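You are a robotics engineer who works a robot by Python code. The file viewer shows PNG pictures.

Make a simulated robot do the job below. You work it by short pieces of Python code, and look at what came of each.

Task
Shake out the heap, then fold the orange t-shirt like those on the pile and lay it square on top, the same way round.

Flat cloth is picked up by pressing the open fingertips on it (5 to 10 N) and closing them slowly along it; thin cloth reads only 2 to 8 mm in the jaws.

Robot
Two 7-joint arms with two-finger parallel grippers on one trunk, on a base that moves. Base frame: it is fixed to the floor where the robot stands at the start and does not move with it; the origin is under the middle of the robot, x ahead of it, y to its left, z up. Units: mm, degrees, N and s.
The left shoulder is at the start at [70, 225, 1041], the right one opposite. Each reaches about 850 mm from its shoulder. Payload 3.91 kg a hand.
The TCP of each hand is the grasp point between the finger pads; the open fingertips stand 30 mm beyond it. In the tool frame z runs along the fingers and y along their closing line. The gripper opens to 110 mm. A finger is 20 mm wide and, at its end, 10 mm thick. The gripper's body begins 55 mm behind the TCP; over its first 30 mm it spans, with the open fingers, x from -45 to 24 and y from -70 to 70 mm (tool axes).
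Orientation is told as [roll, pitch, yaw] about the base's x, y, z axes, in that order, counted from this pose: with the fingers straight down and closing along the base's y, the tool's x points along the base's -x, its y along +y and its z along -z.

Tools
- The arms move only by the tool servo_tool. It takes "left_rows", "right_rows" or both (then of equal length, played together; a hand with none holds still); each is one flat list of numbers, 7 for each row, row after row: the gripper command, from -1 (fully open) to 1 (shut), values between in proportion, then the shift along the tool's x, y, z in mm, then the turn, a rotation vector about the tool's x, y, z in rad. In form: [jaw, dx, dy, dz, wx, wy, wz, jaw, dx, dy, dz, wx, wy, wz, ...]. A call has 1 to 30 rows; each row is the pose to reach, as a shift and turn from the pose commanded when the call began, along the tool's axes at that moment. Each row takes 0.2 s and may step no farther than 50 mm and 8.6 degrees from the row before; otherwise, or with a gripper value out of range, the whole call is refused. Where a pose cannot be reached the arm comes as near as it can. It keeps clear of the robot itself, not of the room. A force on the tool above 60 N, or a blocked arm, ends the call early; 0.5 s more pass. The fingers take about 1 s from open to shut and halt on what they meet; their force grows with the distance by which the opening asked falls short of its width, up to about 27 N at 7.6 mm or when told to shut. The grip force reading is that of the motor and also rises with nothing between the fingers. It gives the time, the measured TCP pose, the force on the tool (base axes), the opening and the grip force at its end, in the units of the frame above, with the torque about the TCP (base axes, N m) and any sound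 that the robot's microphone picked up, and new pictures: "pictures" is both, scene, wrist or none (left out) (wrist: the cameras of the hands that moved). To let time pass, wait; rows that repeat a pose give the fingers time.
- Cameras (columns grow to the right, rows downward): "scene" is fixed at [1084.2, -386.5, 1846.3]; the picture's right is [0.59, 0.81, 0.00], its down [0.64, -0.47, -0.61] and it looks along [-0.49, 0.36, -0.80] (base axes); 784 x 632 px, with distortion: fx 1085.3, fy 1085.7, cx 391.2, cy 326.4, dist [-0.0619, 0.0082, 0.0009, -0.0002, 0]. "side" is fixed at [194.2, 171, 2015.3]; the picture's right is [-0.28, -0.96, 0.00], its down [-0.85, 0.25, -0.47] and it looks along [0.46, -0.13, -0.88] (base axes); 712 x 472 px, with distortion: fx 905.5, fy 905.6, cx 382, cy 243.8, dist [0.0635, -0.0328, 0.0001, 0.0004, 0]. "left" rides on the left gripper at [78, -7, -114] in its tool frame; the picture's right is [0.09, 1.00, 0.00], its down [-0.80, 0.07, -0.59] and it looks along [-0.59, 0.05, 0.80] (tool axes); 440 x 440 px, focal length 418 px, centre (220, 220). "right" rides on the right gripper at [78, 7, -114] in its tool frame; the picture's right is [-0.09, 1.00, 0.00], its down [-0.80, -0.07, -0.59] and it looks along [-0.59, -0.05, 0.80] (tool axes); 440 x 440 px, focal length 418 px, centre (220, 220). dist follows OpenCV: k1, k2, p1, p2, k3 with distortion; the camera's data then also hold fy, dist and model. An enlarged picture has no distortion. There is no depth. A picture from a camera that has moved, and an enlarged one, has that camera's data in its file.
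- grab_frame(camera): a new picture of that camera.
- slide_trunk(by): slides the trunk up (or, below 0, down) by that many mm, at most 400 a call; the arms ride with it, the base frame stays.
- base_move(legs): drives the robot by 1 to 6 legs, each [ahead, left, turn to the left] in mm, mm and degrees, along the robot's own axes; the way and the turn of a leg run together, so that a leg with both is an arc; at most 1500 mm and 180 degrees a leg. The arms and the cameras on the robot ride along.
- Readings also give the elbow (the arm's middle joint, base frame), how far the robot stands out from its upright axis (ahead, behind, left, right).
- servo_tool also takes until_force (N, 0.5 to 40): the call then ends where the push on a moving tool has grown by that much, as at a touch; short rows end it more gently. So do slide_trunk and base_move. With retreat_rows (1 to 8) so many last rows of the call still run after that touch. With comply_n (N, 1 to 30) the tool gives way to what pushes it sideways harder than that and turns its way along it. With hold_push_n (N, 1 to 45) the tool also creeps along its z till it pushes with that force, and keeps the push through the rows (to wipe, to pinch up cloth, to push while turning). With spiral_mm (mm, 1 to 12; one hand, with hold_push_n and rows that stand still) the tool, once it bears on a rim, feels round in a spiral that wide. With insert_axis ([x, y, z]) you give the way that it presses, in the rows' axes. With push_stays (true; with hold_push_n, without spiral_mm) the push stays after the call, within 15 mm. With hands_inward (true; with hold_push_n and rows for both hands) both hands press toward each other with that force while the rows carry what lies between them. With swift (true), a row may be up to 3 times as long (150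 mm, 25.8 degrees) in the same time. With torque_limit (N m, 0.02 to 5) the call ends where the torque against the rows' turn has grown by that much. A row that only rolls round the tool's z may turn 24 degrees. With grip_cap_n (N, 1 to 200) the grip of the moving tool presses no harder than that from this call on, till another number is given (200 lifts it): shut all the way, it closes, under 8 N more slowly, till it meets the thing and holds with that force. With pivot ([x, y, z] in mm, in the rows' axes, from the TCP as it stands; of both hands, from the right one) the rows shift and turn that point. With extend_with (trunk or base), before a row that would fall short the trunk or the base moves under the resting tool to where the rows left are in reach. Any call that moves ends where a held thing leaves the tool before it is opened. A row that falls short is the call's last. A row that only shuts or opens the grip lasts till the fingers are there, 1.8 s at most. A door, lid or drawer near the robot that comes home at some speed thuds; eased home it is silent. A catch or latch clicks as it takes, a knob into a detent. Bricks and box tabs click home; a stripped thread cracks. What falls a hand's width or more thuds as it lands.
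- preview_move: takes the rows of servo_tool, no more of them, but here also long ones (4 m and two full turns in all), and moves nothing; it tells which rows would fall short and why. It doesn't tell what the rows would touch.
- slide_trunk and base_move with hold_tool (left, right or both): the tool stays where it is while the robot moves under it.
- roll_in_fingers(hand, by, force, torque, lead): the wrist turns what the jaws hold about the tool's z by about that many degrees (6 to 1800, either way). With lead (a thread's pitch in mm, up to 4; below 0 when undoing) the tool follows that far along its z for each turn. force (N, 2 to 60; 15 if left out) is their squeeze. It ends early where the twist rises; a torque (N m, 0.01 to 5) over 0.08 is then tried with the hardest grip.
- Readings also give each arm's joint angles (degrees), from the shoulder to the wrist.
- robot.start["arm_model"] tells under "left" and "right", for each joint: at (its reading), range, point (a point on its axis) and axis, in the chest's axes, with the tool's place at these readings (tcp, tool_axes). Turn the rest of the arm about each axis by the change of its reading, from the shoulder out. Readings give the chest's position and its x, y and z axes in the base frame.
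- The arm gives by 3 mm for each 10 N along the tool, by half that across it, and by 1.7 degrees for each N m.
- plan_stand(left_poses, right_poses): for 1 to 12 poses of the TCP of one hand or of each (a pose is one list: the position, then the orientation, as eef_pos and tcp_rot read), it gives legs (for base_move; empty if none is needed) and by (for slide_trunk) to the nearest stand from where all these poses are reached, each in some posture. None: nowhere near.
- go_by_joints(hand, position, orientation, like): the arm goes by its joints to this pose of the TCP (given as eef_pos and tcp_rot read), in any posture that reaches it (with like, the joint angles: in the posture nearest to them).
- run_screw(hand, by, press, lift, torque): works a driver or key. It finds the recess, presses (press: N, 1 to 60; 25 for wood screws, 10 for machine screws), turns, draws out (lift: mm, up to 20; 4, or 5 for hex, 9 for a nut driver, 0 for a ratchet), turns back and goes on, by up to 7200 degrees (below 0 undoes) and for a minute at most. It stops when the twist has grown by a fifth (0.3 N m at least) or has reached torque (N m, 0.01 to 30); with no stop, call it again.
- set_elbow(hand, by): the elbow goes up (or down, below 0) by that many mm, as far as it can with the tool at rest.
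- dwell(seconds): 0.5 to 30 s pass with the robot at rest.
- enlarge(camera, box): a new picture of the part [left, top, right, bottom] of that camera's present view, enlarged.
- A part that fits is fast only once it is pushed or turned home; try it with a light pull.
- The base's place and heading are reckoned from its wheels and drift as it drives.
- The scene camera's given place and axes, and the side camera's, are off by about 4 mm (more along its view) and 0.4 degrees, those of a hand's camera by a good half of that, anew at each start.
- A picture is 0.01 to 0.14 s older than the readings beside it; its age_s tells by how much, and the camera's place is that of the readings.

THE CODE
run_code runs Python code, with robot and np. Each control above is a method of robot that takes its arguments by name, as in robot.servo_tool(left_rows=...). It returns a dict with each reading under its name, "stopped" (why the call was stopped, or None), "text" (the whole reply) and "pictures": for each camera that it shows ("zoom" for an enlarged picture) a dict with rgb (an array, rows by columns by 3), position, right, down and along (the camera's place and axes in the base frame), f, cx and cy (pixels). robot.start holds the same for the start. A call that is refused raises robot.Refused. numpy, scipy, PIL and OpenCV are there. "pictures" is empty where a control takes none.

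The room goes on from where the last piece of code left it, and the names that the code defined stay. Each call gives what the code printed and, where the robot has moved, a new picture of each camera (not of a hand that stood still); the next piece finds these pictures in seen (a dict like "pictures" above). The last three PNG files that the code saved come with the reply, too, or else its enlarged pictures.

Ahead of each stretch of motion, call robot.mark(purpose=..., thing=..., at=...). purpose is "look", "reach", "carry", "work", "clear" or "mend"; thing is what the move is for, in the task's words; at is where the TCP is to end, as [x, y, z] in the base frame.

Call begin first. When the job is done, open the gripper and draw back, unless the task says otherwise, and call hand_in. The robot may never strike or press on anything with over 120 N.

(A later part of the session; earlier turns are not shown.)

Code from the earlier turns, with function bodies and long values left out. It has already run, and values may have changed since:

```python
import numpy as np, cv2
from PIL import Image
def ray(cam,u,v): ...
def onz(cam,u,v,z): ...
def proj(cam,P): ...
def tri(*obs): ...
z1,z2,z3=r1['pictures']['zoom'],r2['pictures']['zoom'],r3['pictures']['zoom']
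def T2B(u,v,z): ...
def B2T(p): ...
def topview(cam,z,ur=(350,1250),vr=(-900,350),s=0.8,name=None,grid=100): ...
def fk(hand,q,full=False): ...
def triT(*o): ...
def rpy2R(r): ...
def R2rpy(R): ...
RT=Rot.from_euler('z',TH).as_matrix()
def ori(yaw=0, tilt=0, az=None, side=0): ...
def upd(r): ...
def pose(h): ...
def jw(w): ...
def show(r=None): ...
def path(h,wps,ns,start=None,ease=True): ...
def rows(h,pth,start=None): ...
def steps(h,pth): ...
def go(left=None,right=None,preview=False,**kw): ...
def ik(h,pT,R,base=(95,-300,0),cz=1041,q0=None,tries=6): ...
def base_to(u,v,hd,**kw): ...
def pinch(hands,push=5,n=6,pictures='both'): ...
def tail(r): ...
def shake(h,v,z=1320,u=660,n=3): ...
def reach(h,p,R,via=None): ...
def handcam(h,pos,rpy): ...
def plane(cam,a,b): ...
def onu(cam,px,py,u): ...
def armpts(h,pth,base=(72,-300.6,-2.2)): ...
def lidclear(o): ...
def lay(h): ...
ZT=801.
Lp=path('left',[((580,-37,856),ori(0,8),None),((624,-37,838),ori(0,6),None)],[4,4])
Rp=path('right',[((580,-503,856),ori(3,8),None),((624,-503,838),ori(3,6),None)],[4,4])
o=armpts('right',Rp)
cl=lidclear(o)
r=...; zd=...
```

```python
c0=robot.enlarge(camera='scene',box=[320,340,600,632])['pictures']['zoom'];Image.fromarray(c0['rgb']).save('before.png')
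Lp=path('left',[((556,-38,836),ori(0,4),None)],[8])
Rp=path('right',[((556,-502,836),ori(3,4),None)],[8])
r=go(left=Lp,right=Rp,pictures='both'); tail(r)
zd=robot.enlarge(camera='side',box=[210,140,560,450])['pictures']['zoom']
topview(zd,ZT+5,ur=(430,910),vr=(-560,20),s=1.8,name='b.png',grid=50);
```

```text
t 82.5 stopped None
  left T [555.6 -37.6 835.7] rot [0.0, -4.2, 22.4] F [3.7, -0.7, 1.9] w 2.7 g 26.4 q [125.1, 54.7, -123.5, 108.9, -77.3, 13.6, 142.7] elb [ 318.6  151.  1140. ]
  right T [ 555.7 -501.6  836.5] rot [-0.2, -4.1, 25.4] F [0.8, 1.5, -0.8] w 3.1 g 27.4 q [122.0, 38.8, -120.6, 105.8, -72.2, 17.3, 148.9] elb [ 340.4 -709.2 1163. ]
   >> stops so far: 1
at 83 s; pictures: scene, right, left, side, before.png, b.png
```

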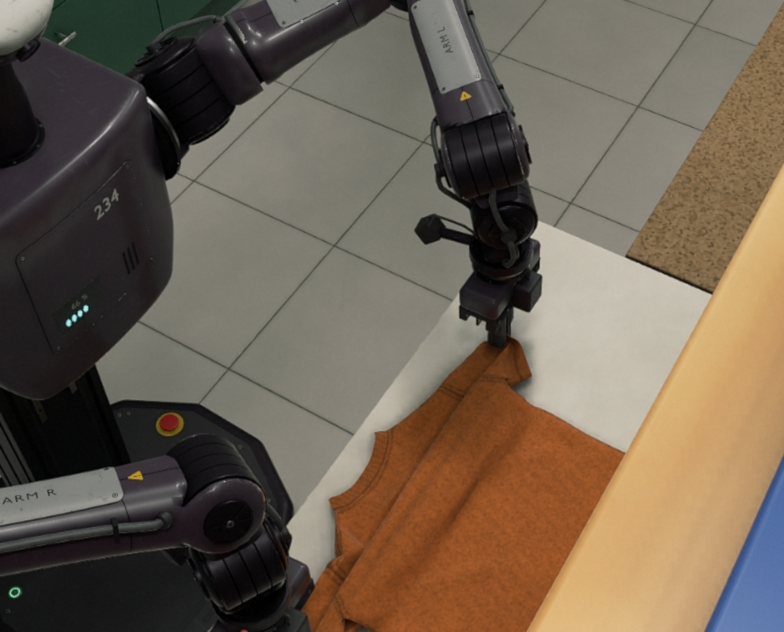

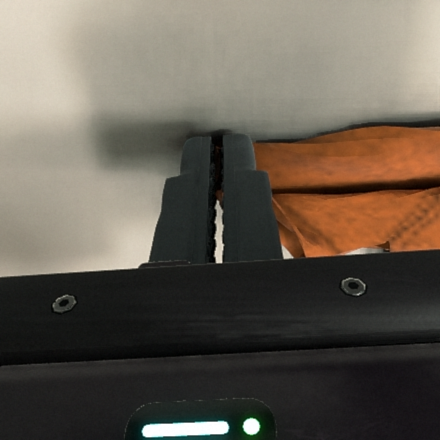

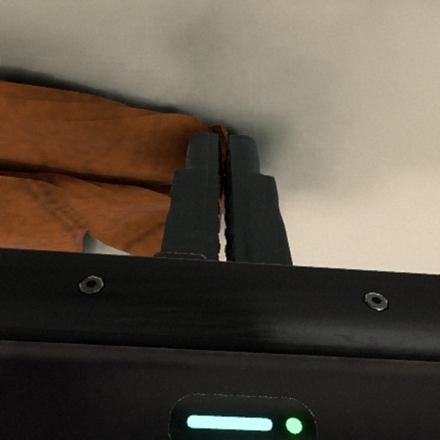

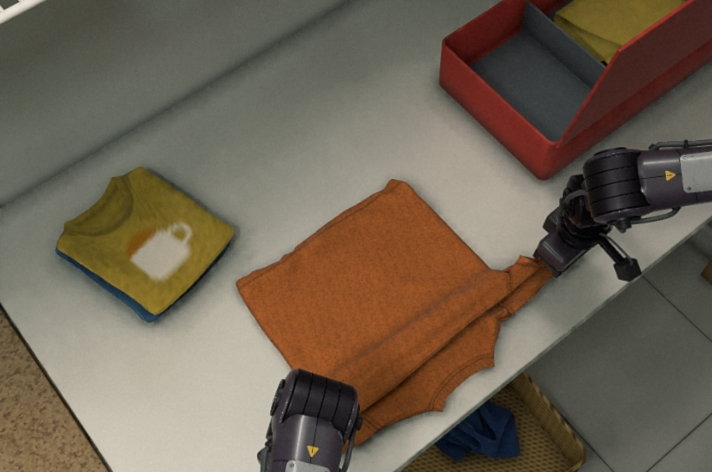

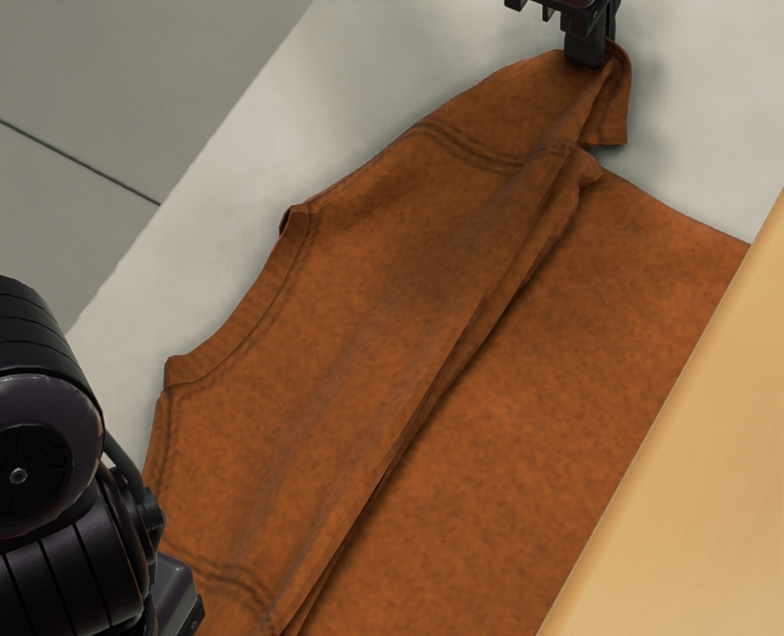

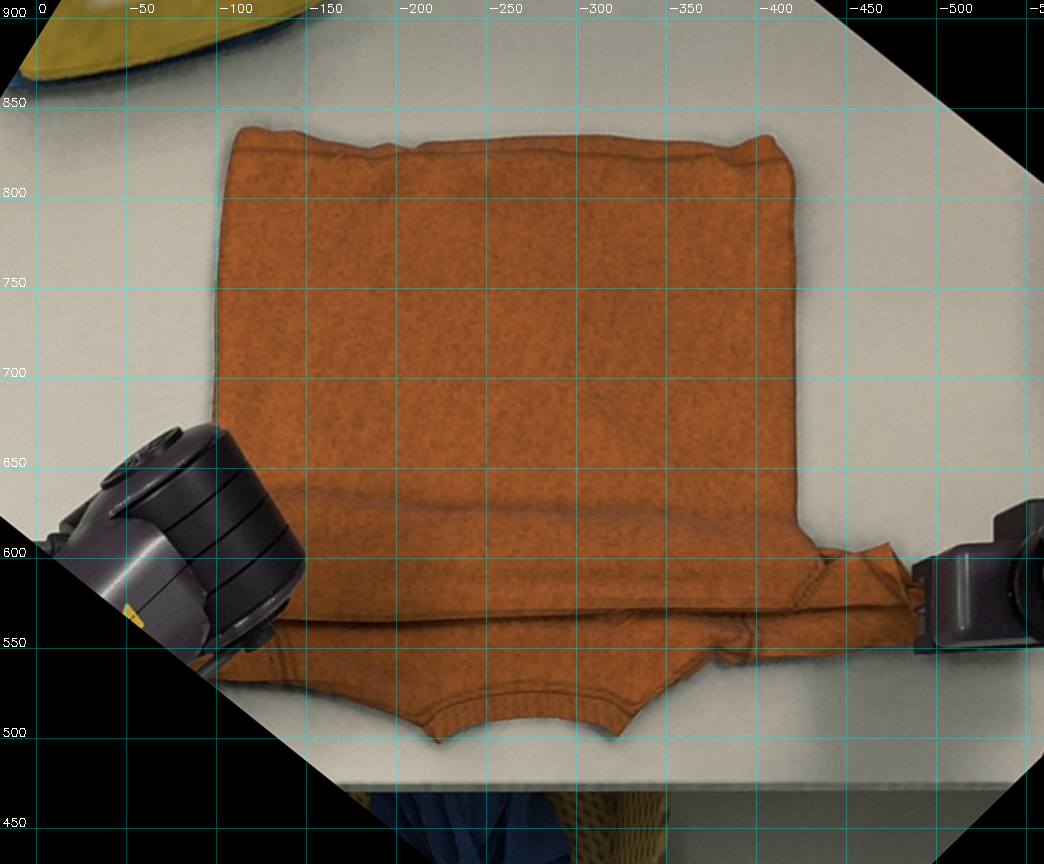

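```python
robot.mark(purpose='mend',thing='orange t-shirt shoulders',at=list(map(float,T2B(518,-268,880))))
Lp=path('left',[((556,-24,840),ori(0,4),jw(30)),((554,-22,862),ori(-6,4,az=0),jw(40)),((540,-90,905),ori(-48,6,az=-60),jw(46)),((520,-188,880),ori(-90,10,az=-90),jw(46))],[4,2,6,6])
Rp=path('right',[((556,-516,840),ori(3,4),jw(30)),((554,-518,862),ori(9,4,az=0),jw(40)),((540,-450,905),ori(50,6,az=60),jw(46)),((522,-346,880),ori(90,10,az=90),jw(46))],[4,2,6,6])
r=go(left=Lp,right=Rp,preview=True)
if 'every row' in r['text']:
    r=go(left=Lp,right=Rp,pictures='both'); tail(r)
```

```text
[('left', (np.float64(21.4), np.float64(7.0))), ('right', (np.float64(22.6), np.float64(6.9)))]
every row is in reach
t 86.6 stopped None
  left T [ 520.8 -188.1  880.1] rot [-0.1, -9.9, -67.5] F [0.9, 1.2, 0.1] w 44.9 g 0.1 q [131.5, 39.4, -121.3, 114.3, -63.6, 29.6, 77.2] elb [ 345.3   92.4 1194. ]
  right T [ 522.3 -347.   880.9] rot [0.6, -10.3, 112.4] F [1.0, -1.7, -1.1] w 44.9 g 0.0 q [126.6, 23.4, -115.4, 105.7, -60.0, 31.5, 83.3] elb [ 362.1 -638.2 1202. ]
   >> stops so far: 1
at 87 s; pictures: scene, right, left, side
```

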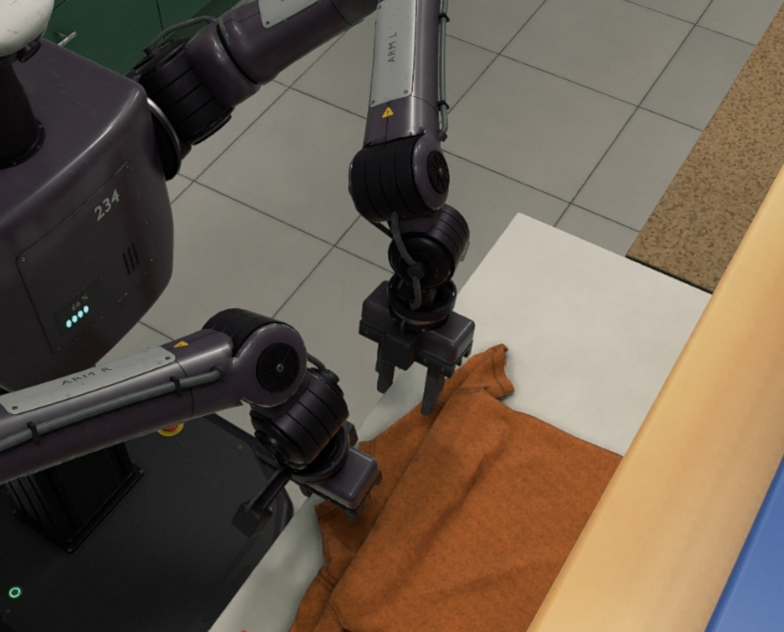

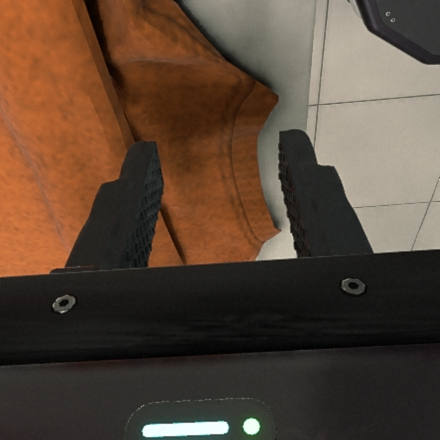

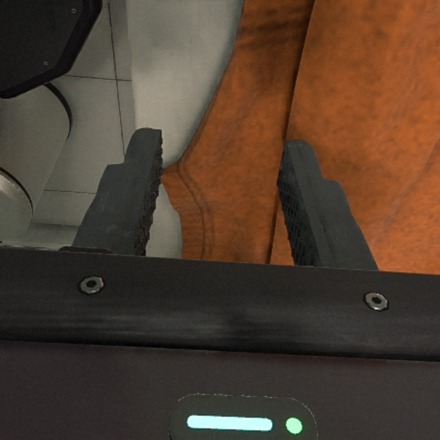

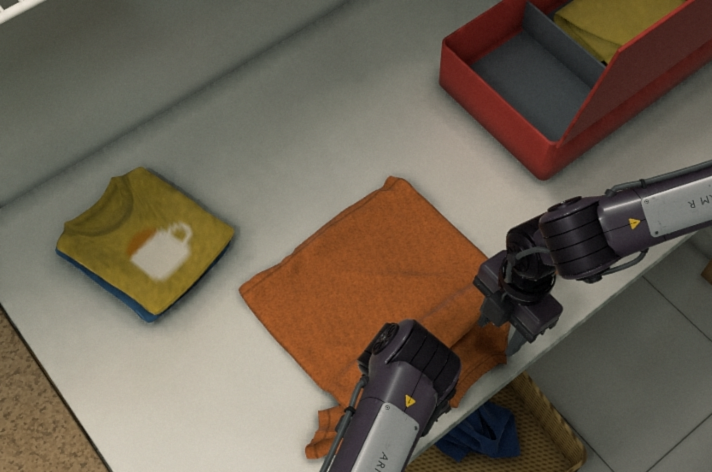

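```python
a=topview(seen['left'],ZT+5,ur=(440,640),vr=(-450,-90),s=2.5,grid=50);b=topview(seen['right'],ZT+5,ur=(440,640),vr=(-450,-90),s=2.5,grid=50)
Image.fromarray(np.vstack([a,b])).save('a.png')
zd=robot.enlarge(camera='side',box=[210,140,560,470])['pictures']['zoom']
topview(zd,ZT+5,ur=(430,910),vr=(-560,20),s=1.8,name='b.png',grid=50);
print('bin',B2T(onz(seen['left'],68,120,0)),B2T(onz(seen['left'],30,205,300)))
```

```text
bin [ 140.  -765.7    0. ] [ 127.6 -798.9  300. ]
at 87 s; pictures: a.png, b.png
```

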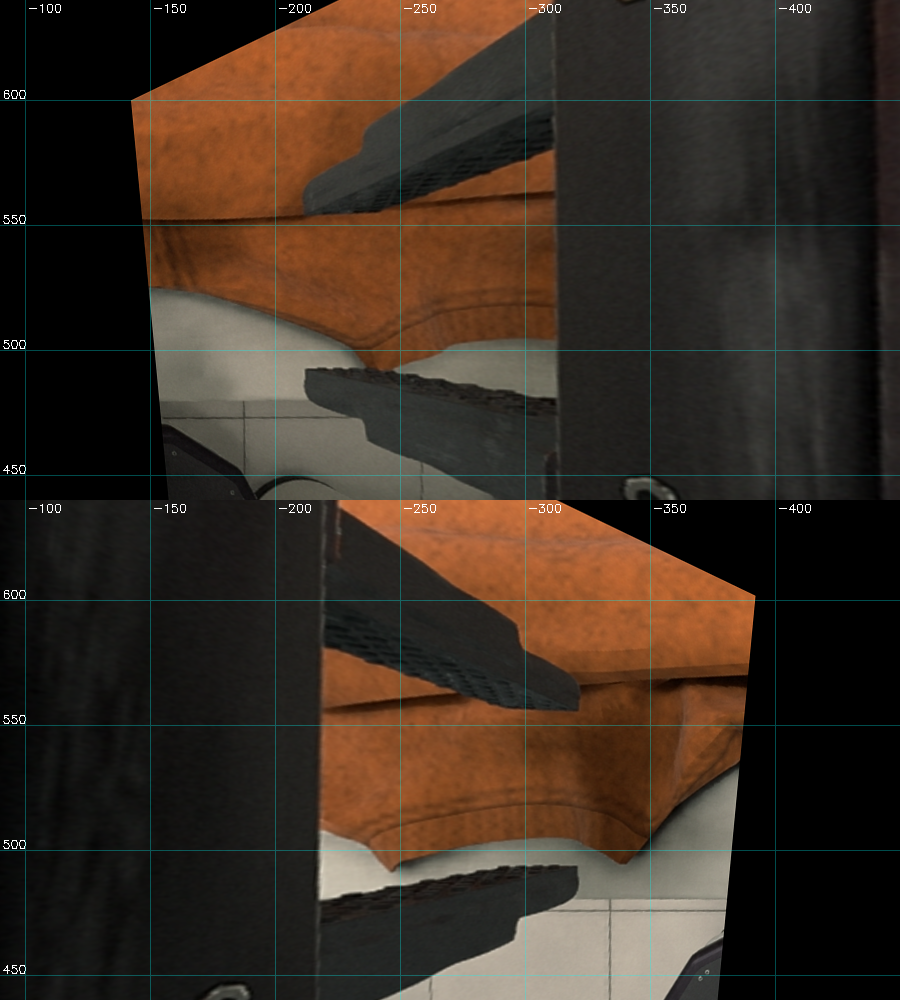

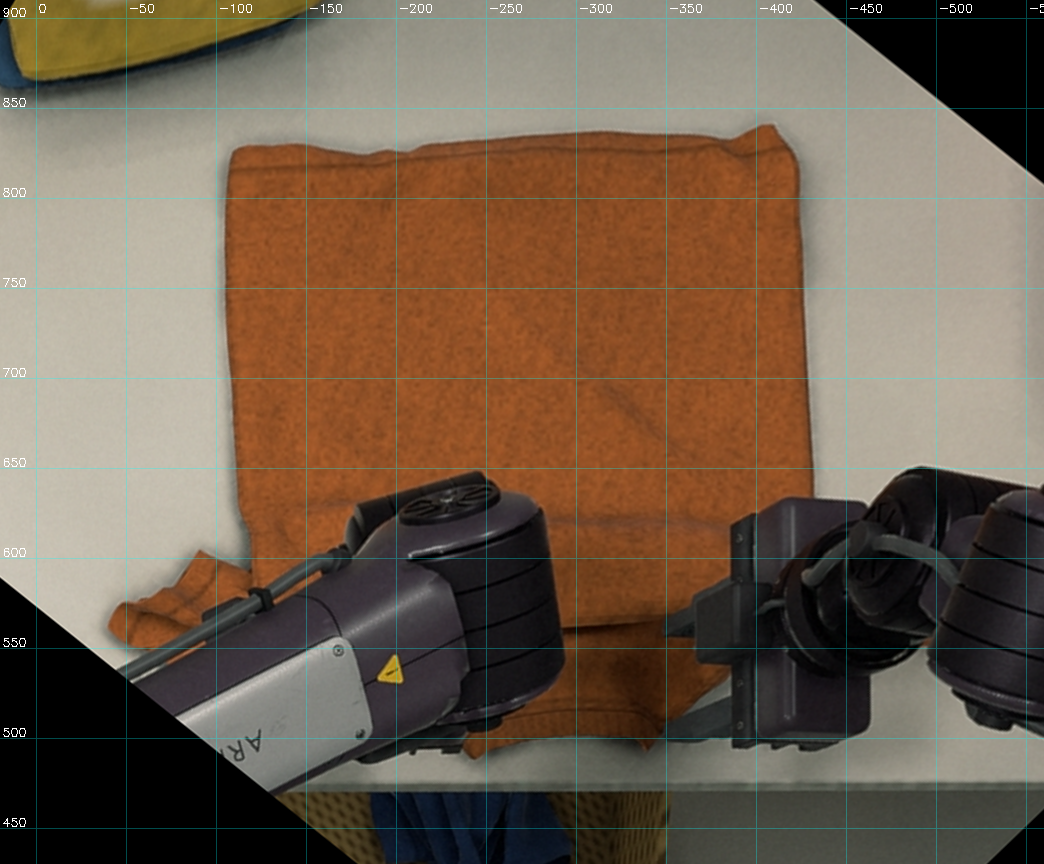

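```python
def tipT(p,R): 
    # TCP (table frame) for a fingertip point p
    return np.array(p,float)-30*(RT.T@R)[:,2]
RL=ori(-92,5,az=-90);RR=ori(98,5,az=90)
Lp=path('left',[(tipT((514,-205,812),RL),RL,None)],[3]);Rp=path('right',[(tipT((526,-372,812),RR),RR,None)],[3])
r=go(left=Lp,right=Rp,pictures='none');tail(r)
Lp=path('left',[(None,None,None),(None,None,1.0),(None,None,1.0)],[5,6,3],ease=False)
Rp=path('right',[(None,None,None),(None,None,1.0),(None,None,1.0)],[5,6,3],ease=False)
r=go(left=Lp,right=Rp,hold_push_n=6,pictures='both');tail(r)
```

```text
t 87.7 stopped None
  left T [ 513.9 -202.6  842.2] rot [-0.1, -5.3, -69.2] F [1.3, -0.2, 1.1] w 44.9 g 0.0 q [127.1, 33.4, -122.0, 114.4, -62.8, 24.5, 79.6] elb [ 369.7   65.  1190. ]
  right T [ 526.5 -375.1  841.4] rot [-0.9, -4.9, 120.4] F [-0.2, -0.1, -0.2] w 44.9 g 0.0 q [126.1, 21.8, -121.8, 106.6, -58.6, 27.4, 74.1] elb [ 367.  -631.5 1200. ]
   >> stops so far: 1
t 96.2 stopped None
  left T [ 514.  -203.2  832.7] rot [0.2, -5.3, -69.4] F [1.8, 0.1, 5.0] w 2.3 g 26.8 q [125.6, 33.3, -122.1, 114.3, -62.3, 22.8, 79.5] elb [ 373.8   64.4 1184. ]
  right T [ 527.2 -373.1  832.7] rot [-1.2, -5.0, 120.4] F [0.6, -0.3, 5.8] w 7.4 g 3.9 q [124.7, 21.5, -121.9, 106.3, -58.1, 26.0, 74.2] elb [ 371.  -629.9 1195. ]
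   >> stops so far: 1
at 96 s; pictures: scene, right, left, side
```

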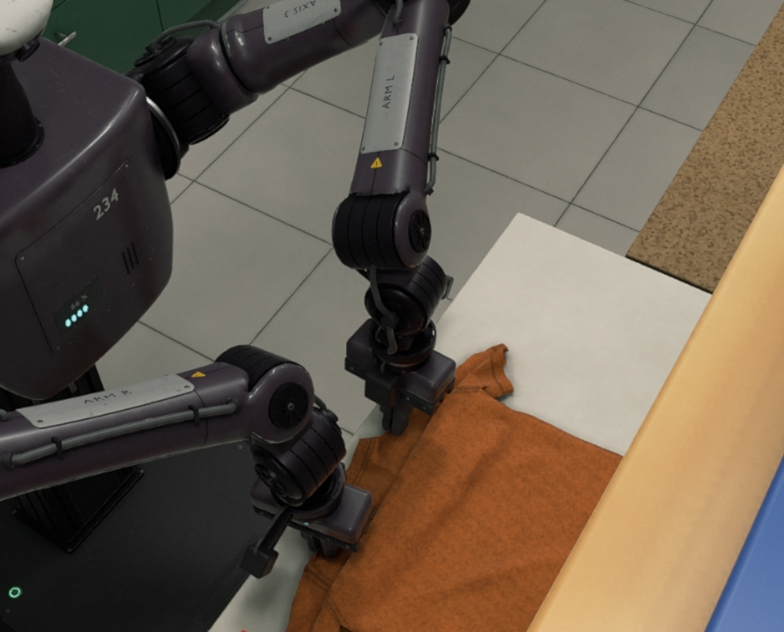

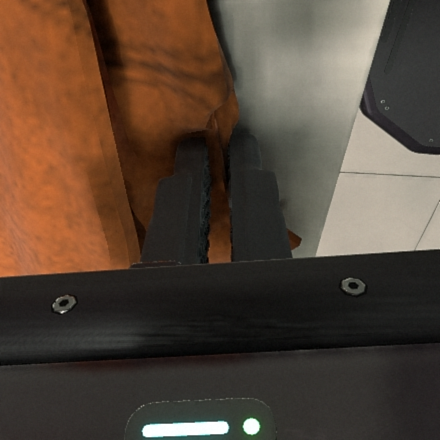

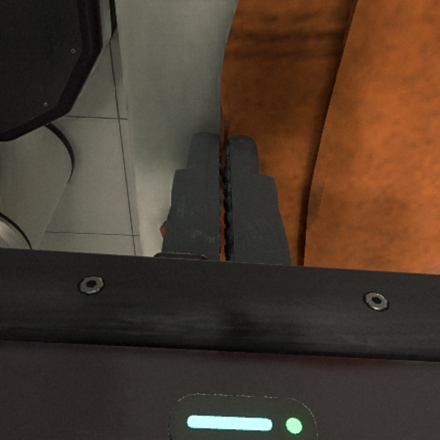

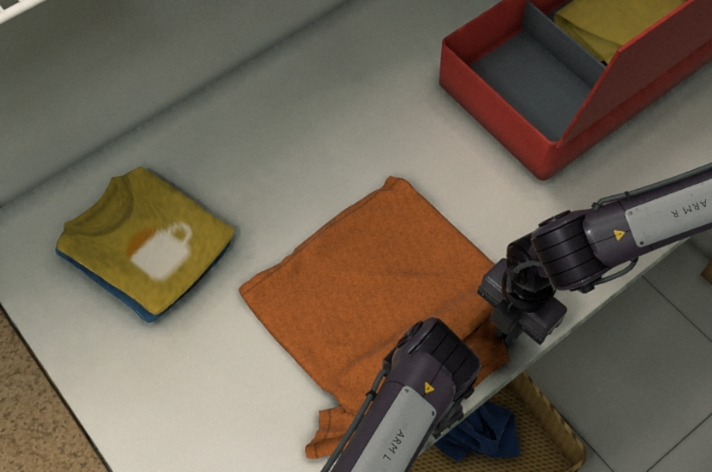

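```python
robot.mark(purpose='mend',thing='orange t-shirt (pull the pleat out)',at=list(map(float,T2B(488,-268,842))))
Lp=path('left',[((513,-203,836),None,None),((486,-182,843),None,None)],[2,5]);Rp=path('right',[((526,-373,836),None,None),((488,-356,843),None,None)],[2,5])
r=go(left=Lp,right=Rp,pictures='both');tail(r)
zd=robot.enlarge(camera='side',box=[210,140,560,470])['pictures']['zoom']
topview(zd,ZT+5,ur=(430,910),vr=(-560,20),s=1.8,name='b.png',grid=50);
```

```text
t 98.1 stopped None
  left T [ 485.7 -181.6  841. ] rot [0.1, -5.3, -69.4] F [1.7, 0.2, 0.7] w 2.3 g 27.3 q [128.5, 39.5, -121.7, 121.7, -64.5, 22.4, 80.3] elb [ 352.9   92.5 1184. ]
  right T [ 486.8 -356.2  839.7] rot [-0.9, -4.9, 120.4] F [0.8, -1.7, -0.9] w 2.3 g 23.7 q [125.5, 22.1, -117.6, 113.6, -59.6, 24.6, 81.2] elb [ 367.6 -632.8 1199. ]
   >> stops so far: 1
at 98 s; pictures: scene, right, left, side, b.png
```

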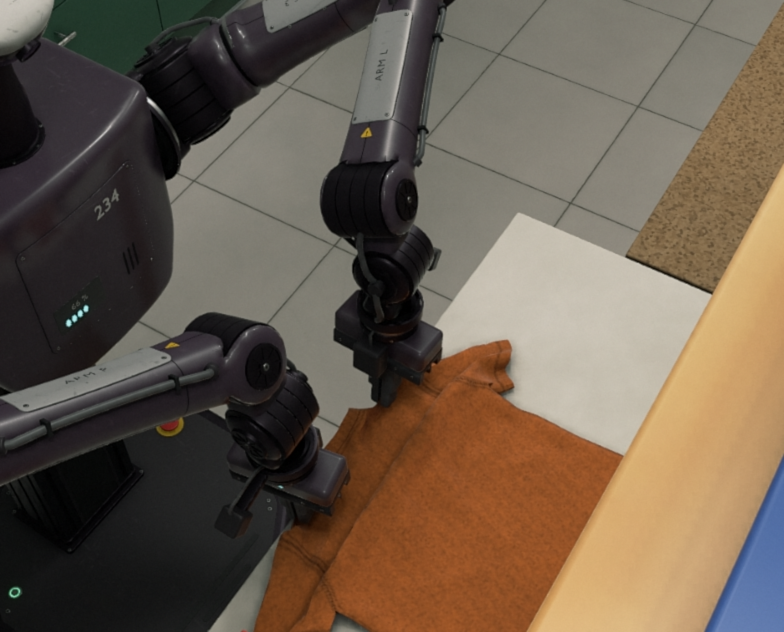

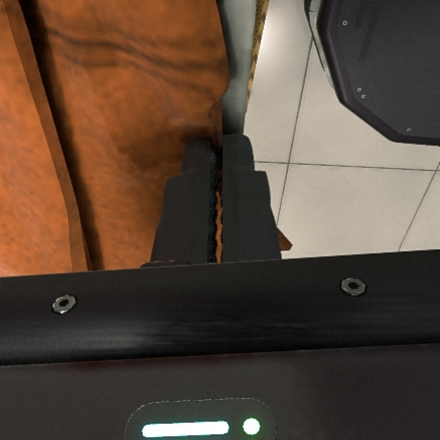

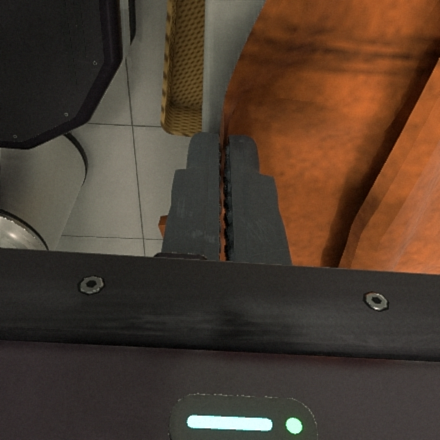

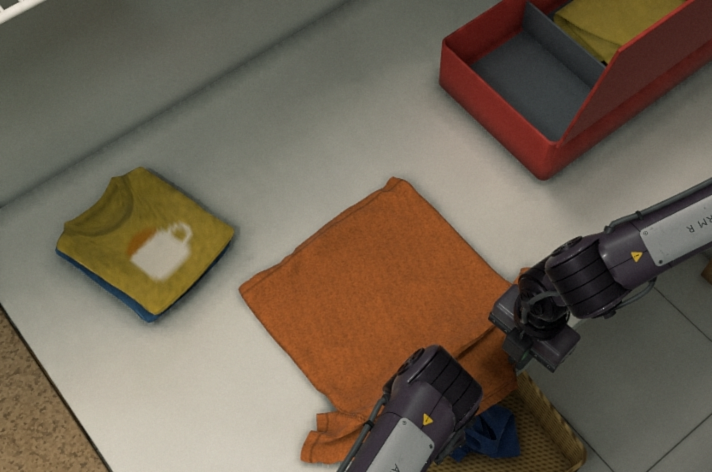

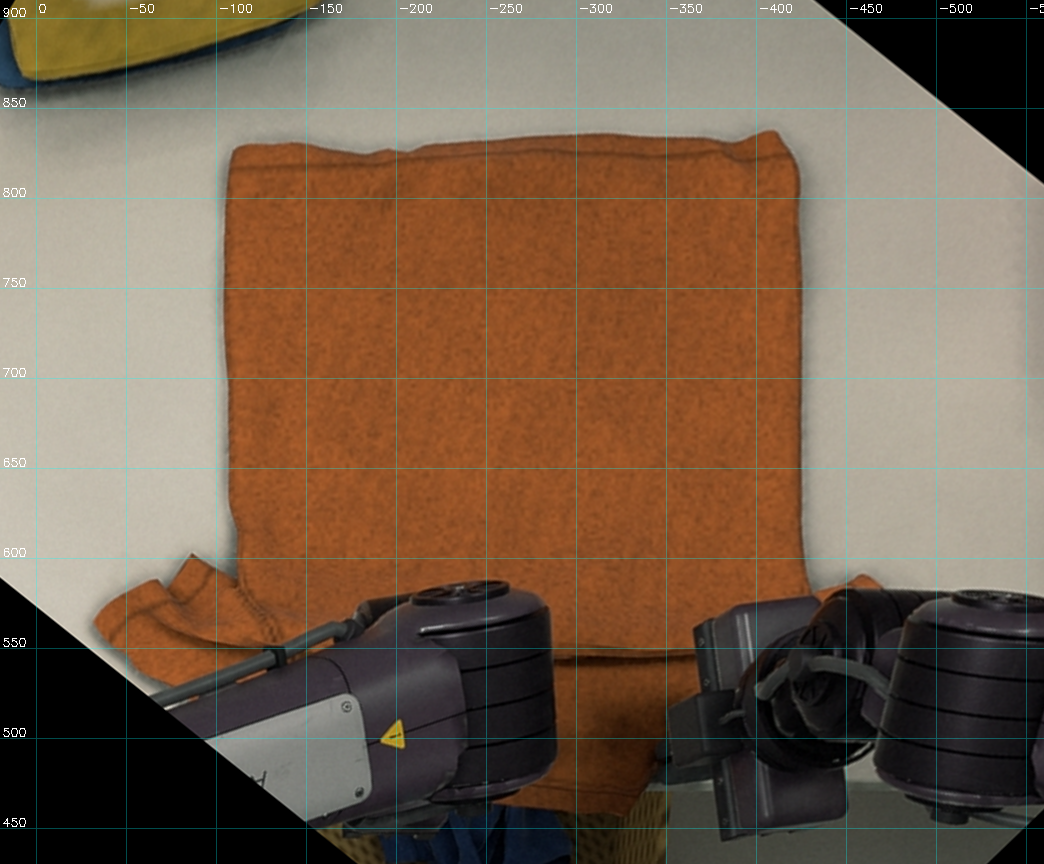

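```python
Lp=path('left',[((468,-180,838),None,None)],[4]);Rp=path('right',[((466,-354,838),None,None)],[4])
r=go(left=Lp,right=Rp,pictures='both');tail(r)
zd=robot.enlarge(camera='side',box=[210,140,560,470])['pictures']['zoom']
topview(zd,ZT+5,ur=(430,910),vr=(-560,20),s=1.8,name='b.png',grid=50);
zs=robot.enlarge(camera='scene',box=[220,320,620,632])['pictures']['zoom']
topview(zs,ZT+5,ur=(420,760),vr=(-560,20),s=1.8,name='a.png',grid=50);
```

```text
t 100.0 stopped None
  left T [ 467.9 -180.4  837.9] rot [0.1, -5.3, -69.4] F [2.9, 0.0, 1.2] w 2.3 g 26.9 q [128.7, 41.1, -121.0, 125.6, -64.7, 21.2, 82.5] elb [ 349.2   99.4 1181. ]
  right T [ 467.  -354.3  837.7] rot [-0.9, -4.9, 120.4] F [0.0, -0.7, -0.2] w 2.3 g 23.3 q [125.4, 23.0, -116.1, 117.4, -59.8, 23.2, 84.2] elb [ 366.1 -636.5 1198. ]
   >> stops so far: 1
at 100 s; pictures: scene, right, left, side, b.png, a.png
```

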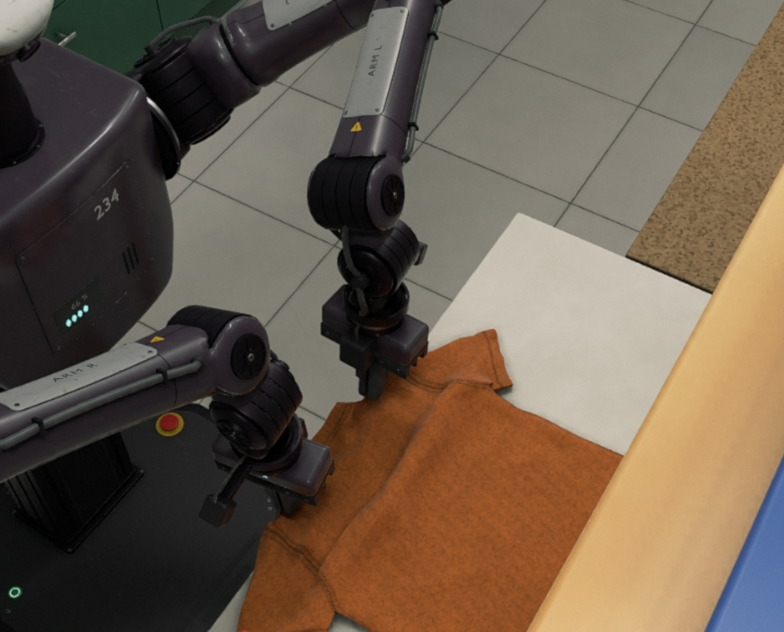

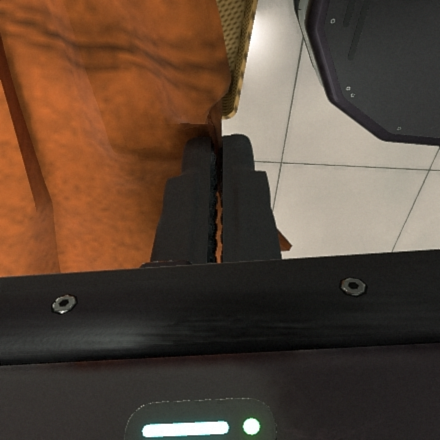

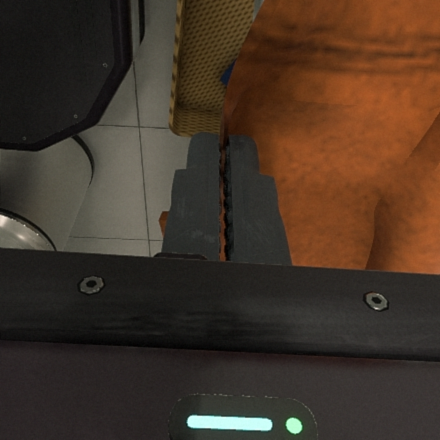

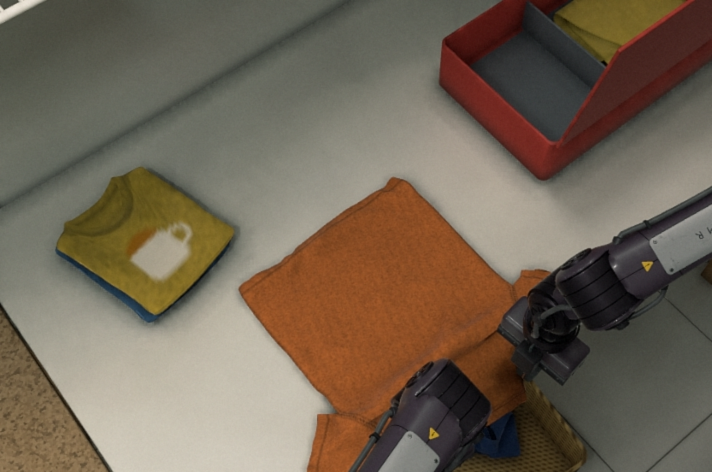

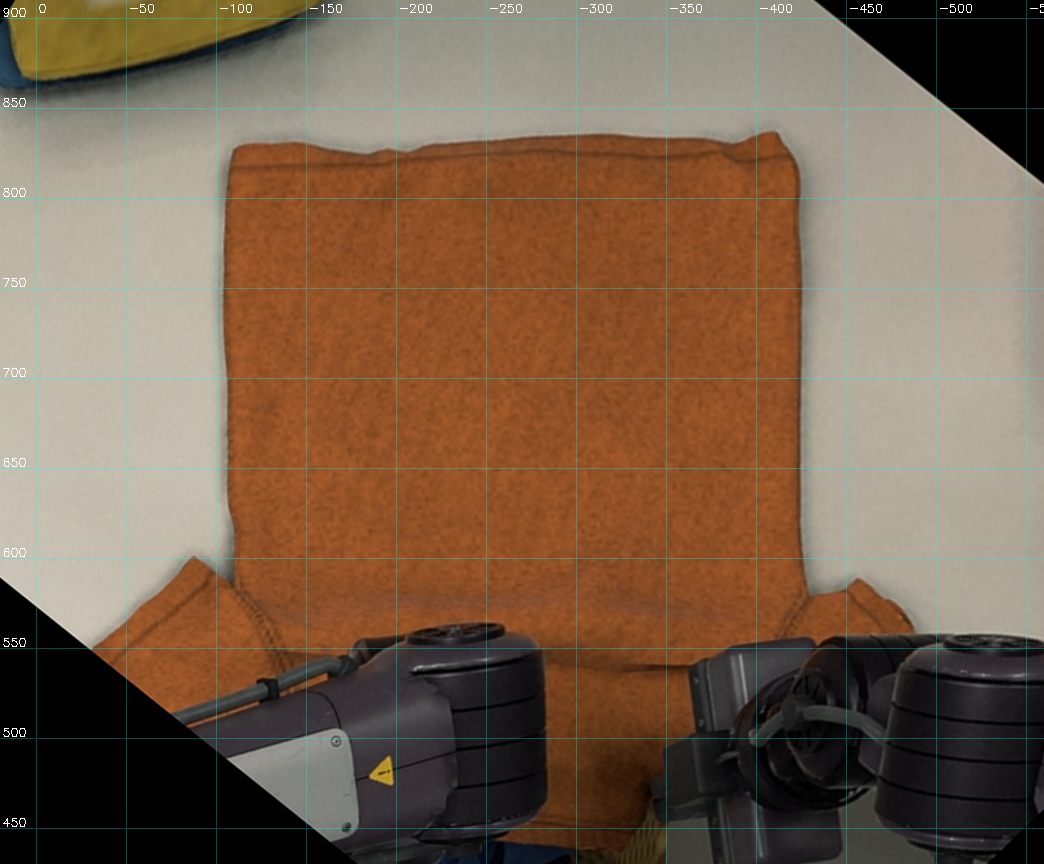

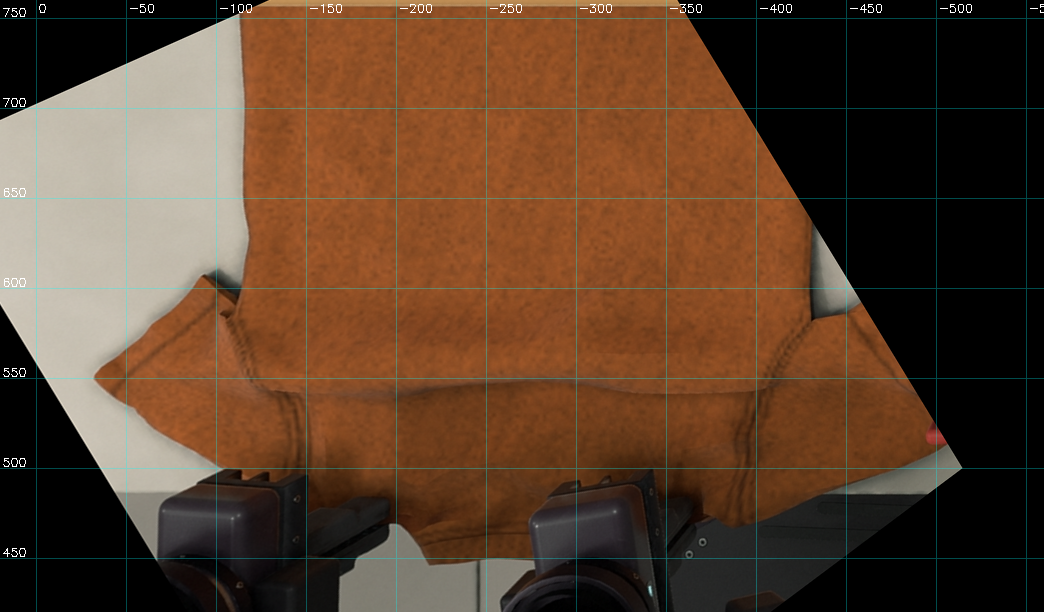

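```python
Lp=path('left',[((459,-180,837),None,None)],[2]);Rp=path('right',[((457,-354,837),None,None)],[2])
Lp+=[(Lp[-1][0],Lp[-1][1],jw(26))];Rp+=[(Rp[-1][0],Rp[-1][1],jw(26))]
r=go(left=Lp,right=Rp,pictures='none');tail(r)
robot.mark(purpose='reach',thing='orange t-shirt sleeves',at=list(map(float,T2B(535,-270,885))))
Lp=path('left',[((457,-178,866),ori(-84,5,az=-90),jw(36)),((495,-105,905),ori(-42,3,az=-60),jw(46)),((538,-42,888),ori(0,3),jw(46))],[3,6,6])
Rp=path('right',[((455,-357,866),ori(88,5,az=90),jw(36)),((480,-430,905),ori(44,3,az=60),jw(46)),((516,-496,888),ori(0,3),jw(46))],[3,6,6])
r=go(left=Lp,right=Rp,preview=True)
if 'every row' in r['text']:
    r=go(left=Lp,right=Rp,pictures='both'); tail(r)
    zd=robot.enlarge(camera='side',box=[210,140,600,470])['pictures']['zoom']
    topview(zd,ZT+5,ur=(400,880),vr=(-560,20),s=1.8,name='b.png',grid=50);
    a=topview(r['pictures']['left'],ZT+5,ur=(440,640),vr=(-160,40),s=2.5,grid=50);b=topview(r['pictures']['right'],ZT+5,ur=(440,640),vr=(-580,-380),s=2.5,grid=50)
    Image.fromarray(np.hstack([a,b])).save('a.png')
```

```text
t 101.1 stopped None
  left T [ 458.9 -180.1  837. ] rot [0.0, -5.3, -69.3] F [1.9, 0.7, -0.3] w 26.1 g 0.1 q [128.9, 41.9, -120.7, 127.4, -64.8, 20.8, 83.7] elb [ 346.3  102.8 1180. ]
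  right T [ 457.2 -354.6  837. ] rot [-0.9, -4.9, 120.3] F [0.5, -0.5, -0.1] w 26.1 g 0.0 q [126.5, 23.3, -116.4, 119.5, -58.9, 23.1, 86.0] elb [ 363.1 -638.5 1201.9]
   >> stops so far: 1
[('left', (np.float64(19.0), np.float64(7.0))), ('right', (np.float64(17.8), np.float64(7.3)))]
every row is in reach
t 104.7 stopped None
  left T [538.1 -42.7 888. ] rot [0.2, -3.2, 22.3] F [-0.6, 0.0, 0.6] w 46.4 g 0.0 q [137.9, 52.3, -129.1, 111.7, -79.2, 22.8, 144.5] elb [ 299.8  144.7 1178. ]
  right T [ 516.  -496.   888.3] rot [-0.1, -3.0, 22.3] F [-0.5, 0.2, -0.9] w 46.4 g 0.1 q [133.1, 40.2, -121.4, 113.7, -74.5, 25.4, 156.7] elb [ 309.9 -715.  1197. ]
   >> stops so far: 1
at 105 s; pictures: scene, right, left, side, b.png, a.png
```

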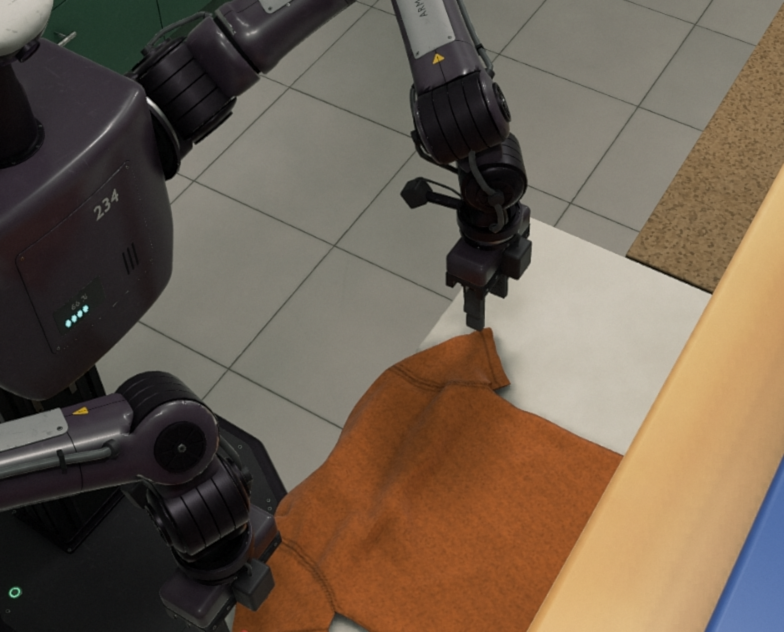

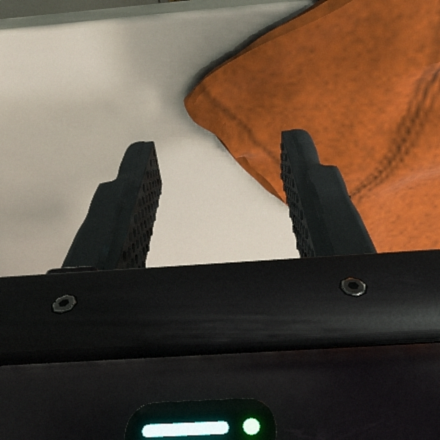

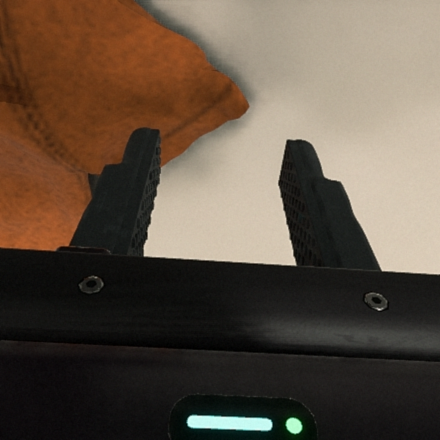

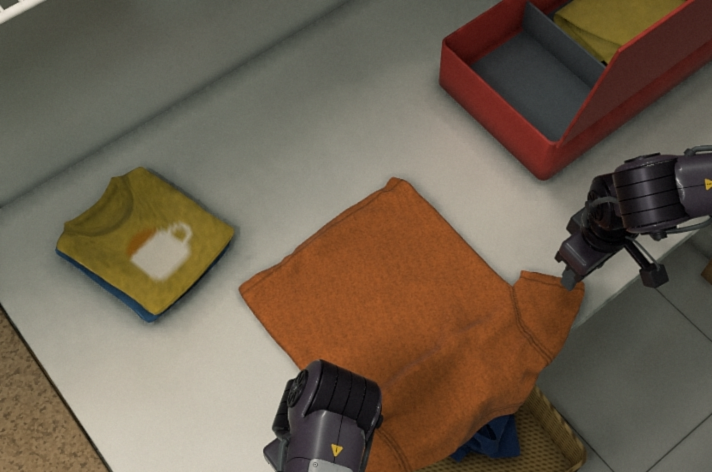

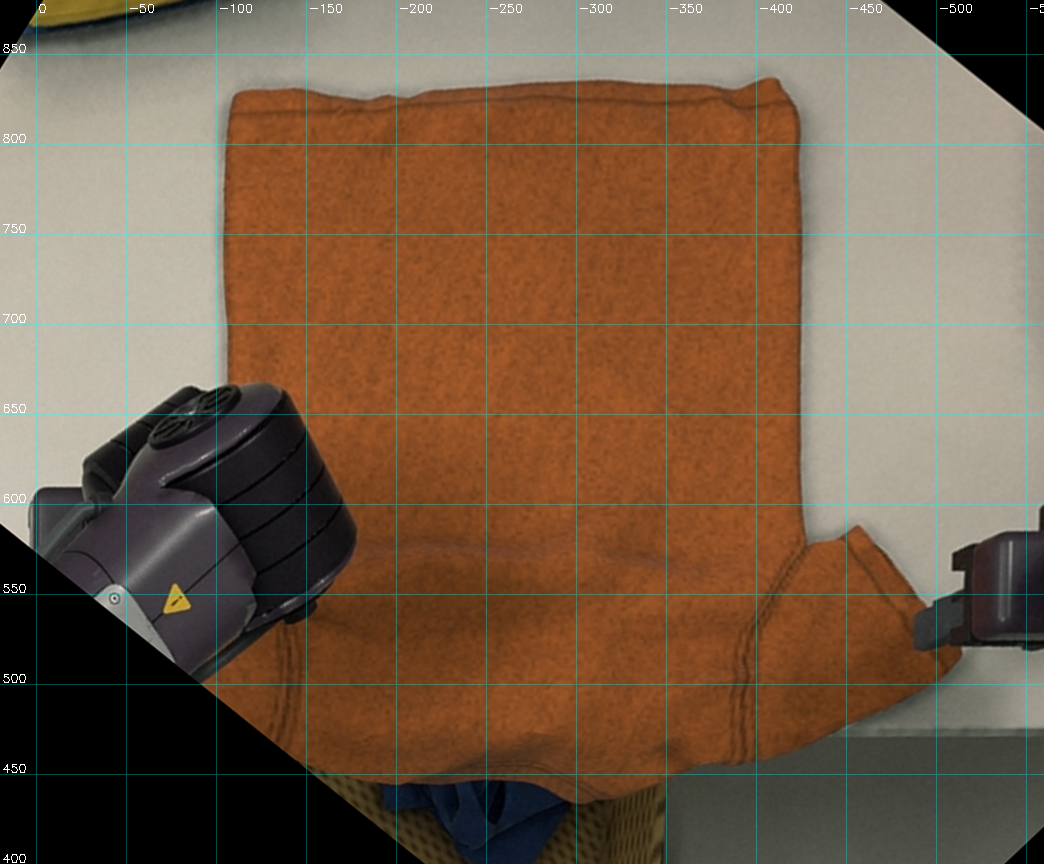

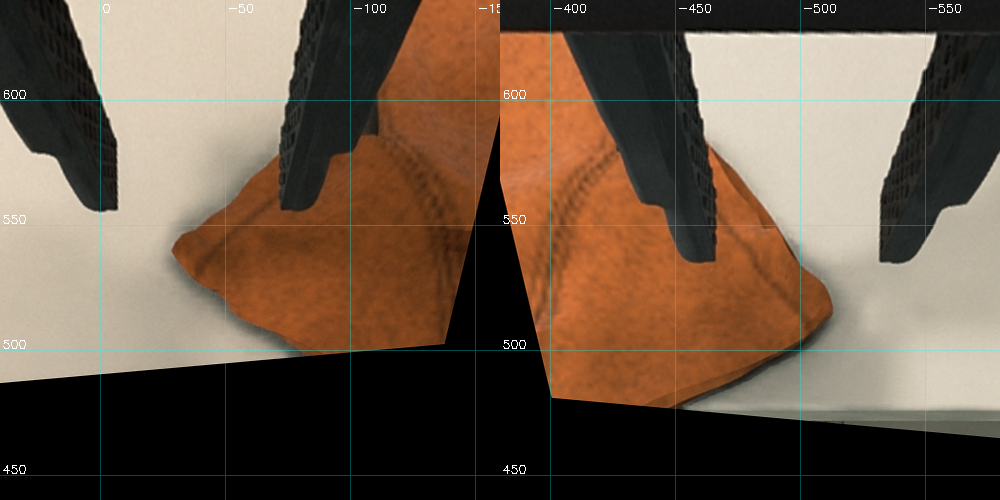

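```python
print('pile mid width',np.linalg.norm(onz(z1,258,326,828)-onz(z1,488,135,828)))
def press_pinch(tg,push=6,n=5,ztip=None,pictures='both',hover=12):
    """tg: {hand:(tip uv, R)}; go down onto the cloth and close along it"""
    a={}
    for h,(p,R) in tg.items():
        zt=(ztip if ztip is not None else 802.0)+10*abs((RT.T@R)[2,0])
        a[h]=path(h,[(tipT((p[0],p[1],zt+hover),R),R,None),(tipT((p[0],p[1],zt-0.7),R),R,None)],[3,2])
    r=go(**a,pictures='none');tail(r)
    a={h:path(h,[(None,None,1.0),(None,None,1.0)],[n,4],ease=False) for h in tg}
    r=go(**a,hold_push_n=push,pictures=pictures);tail(r);return r
robot.mark(purpose='reach',thing='orange t-shirt sleeve tips',at=list(map(float,T2B(528,-270,832))))
r=press_pinch({'left':((539,-39),ori(0,0)),'right':((518,-503),ori(0,0))})
```

```text
pile mid width 177.46659858106852
t 106.1 stopped None
  left T [539.7 -38.9 833.5] rot [-0.3, -0.2, 22.3] F [-0.3, 0.7, 5.4] w 46.0 g 0.1 q [130.1, 52.2, -130.7, 109.7, -74.8, 19.4, 143.6] elb [ 316.8  144.1 1157. ]
  right T [ 518.6 -502.6  832.5] rot [0.1, 0.2, 22.7] F [-1.0, -1.7, 4.5] w 46.4 g 0.0 q [125.5, 39.9, -124.0, 111.5, -71.2, 21.2, 154.7] elb [ 329.6 -714.5 1172. ]
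   >> stops so far: 1
t 109.8 stopped None
  left T [539.5 -39.4 833.5] rot [-0.5, -0.4, 22.1] F [2.5, -2.2, 5.8] w 2.7 g 27.5 q [130.0, 52.4, -130.4, 109.8, -74.7, 19.2, 143.5] elb [ 315.9  144.5 1156. ]
  right T [ 518.5 -501.6  832.3] rot [0.5, -0.1, 22.7] F [-2.2, 1.3, 5.9] w 3.5 g 26.9 q [125.3, 40.3, -123.7, 111.6, -71.0, 20.9, 154.8] elb [ 330.1 -715.8 1170. ]
   >> stops so far: 1
at 110 s; pictures: scene, right, left, side
```

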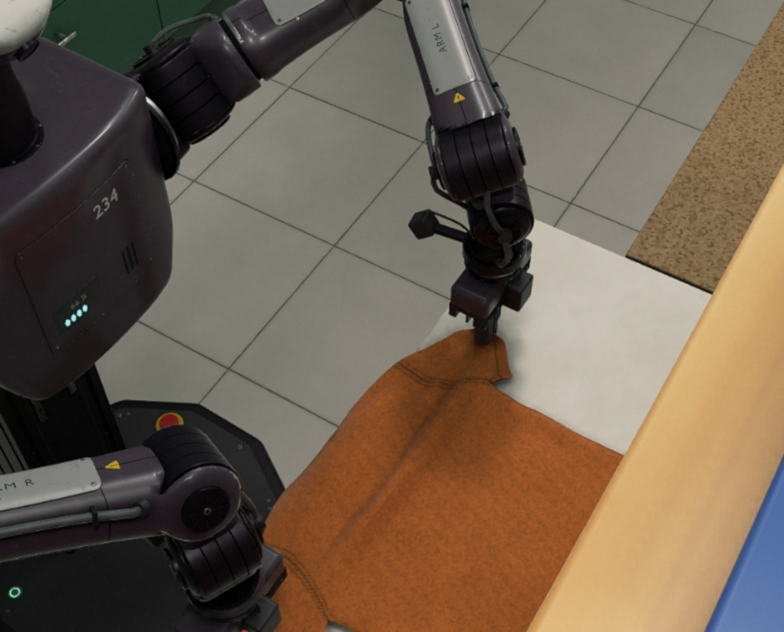

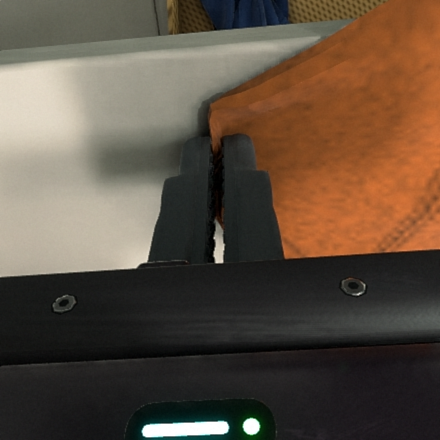

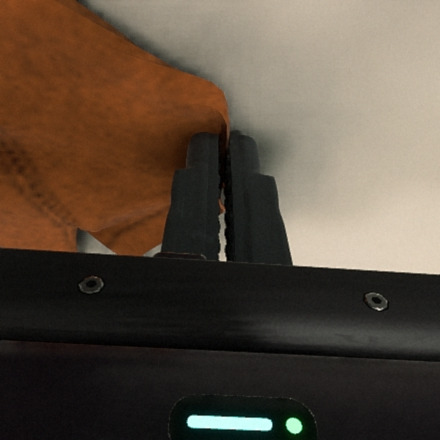

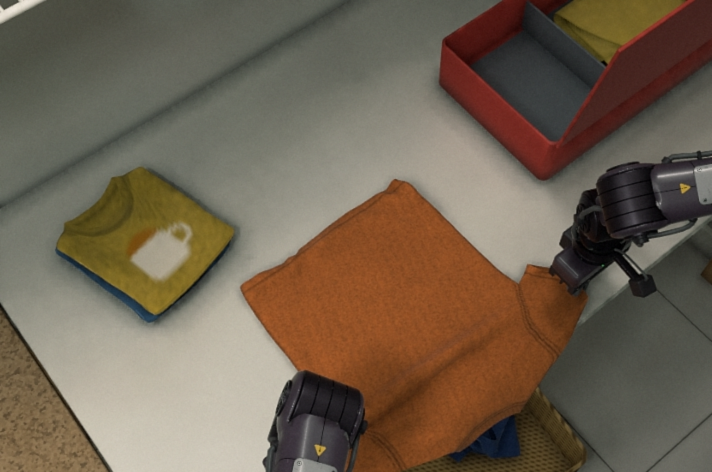

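```python
robot.mark(purpose='work',thing='orange t-shirt (fold left side in)',at=list(map(float,T2B(540,-297,846))))
Lp=path('left',[((540,-75,885),ori(0,2),None),((541,-170,928),ori(0,2),None),((541,-258,893),ori(0,2),None),((541,-296,848),ori(0,2),None)],[3,4,4,4])
r=go(left=Lp,preview=True)
if 'every row' in r['text']:
    r=go(left=Lp,pictures='both'); tail(r)
    zd=robot.enlarge(camera='side',box=[210,140,600,470])['pictures']['zoom']
    topview(zd,ZT+5,ur=(400,880),vr=(-560,20),s=1.8,name='b.png',grid=50);
    zs=robot.enlarge(camera='scene',box=[220,320,620,632])['pictures']['zoom']
    topview(zs,ZT+8,ur=(420,760),vr=(-560,20),s=1.8,name='a.png',grid=50);
```

```text
[('left', (np.float64(28.4), np.float64(0.6)))]
every row is in reach
t 113.3 stopped None
  left T [ 541.7 -296.1  843.6] rot [0.4, -1.6, 22.6] F [-0.2, 0.3, 1.2] w 2.7 g 27.2 q [115.7, 14.0, -108.9, 95.8, -75.3, 21.8, 173.0] elb [ 421.2  -33.  1163. ]
  right T [ 518.5 -502.7  832.4] rot [0.4, -0.1, 22.6] F [-1.3, 1.3, 4.3] w 3.5 g 26.8 q [125.5, 40.3, -123.7, 111.8, -71.2, 21.0, 154.9] elb [ 328.8 -716.4 1170. ]
   >> stops so far: 1
at 113 s; pictures: scene, left, side, b.png, a.png
```

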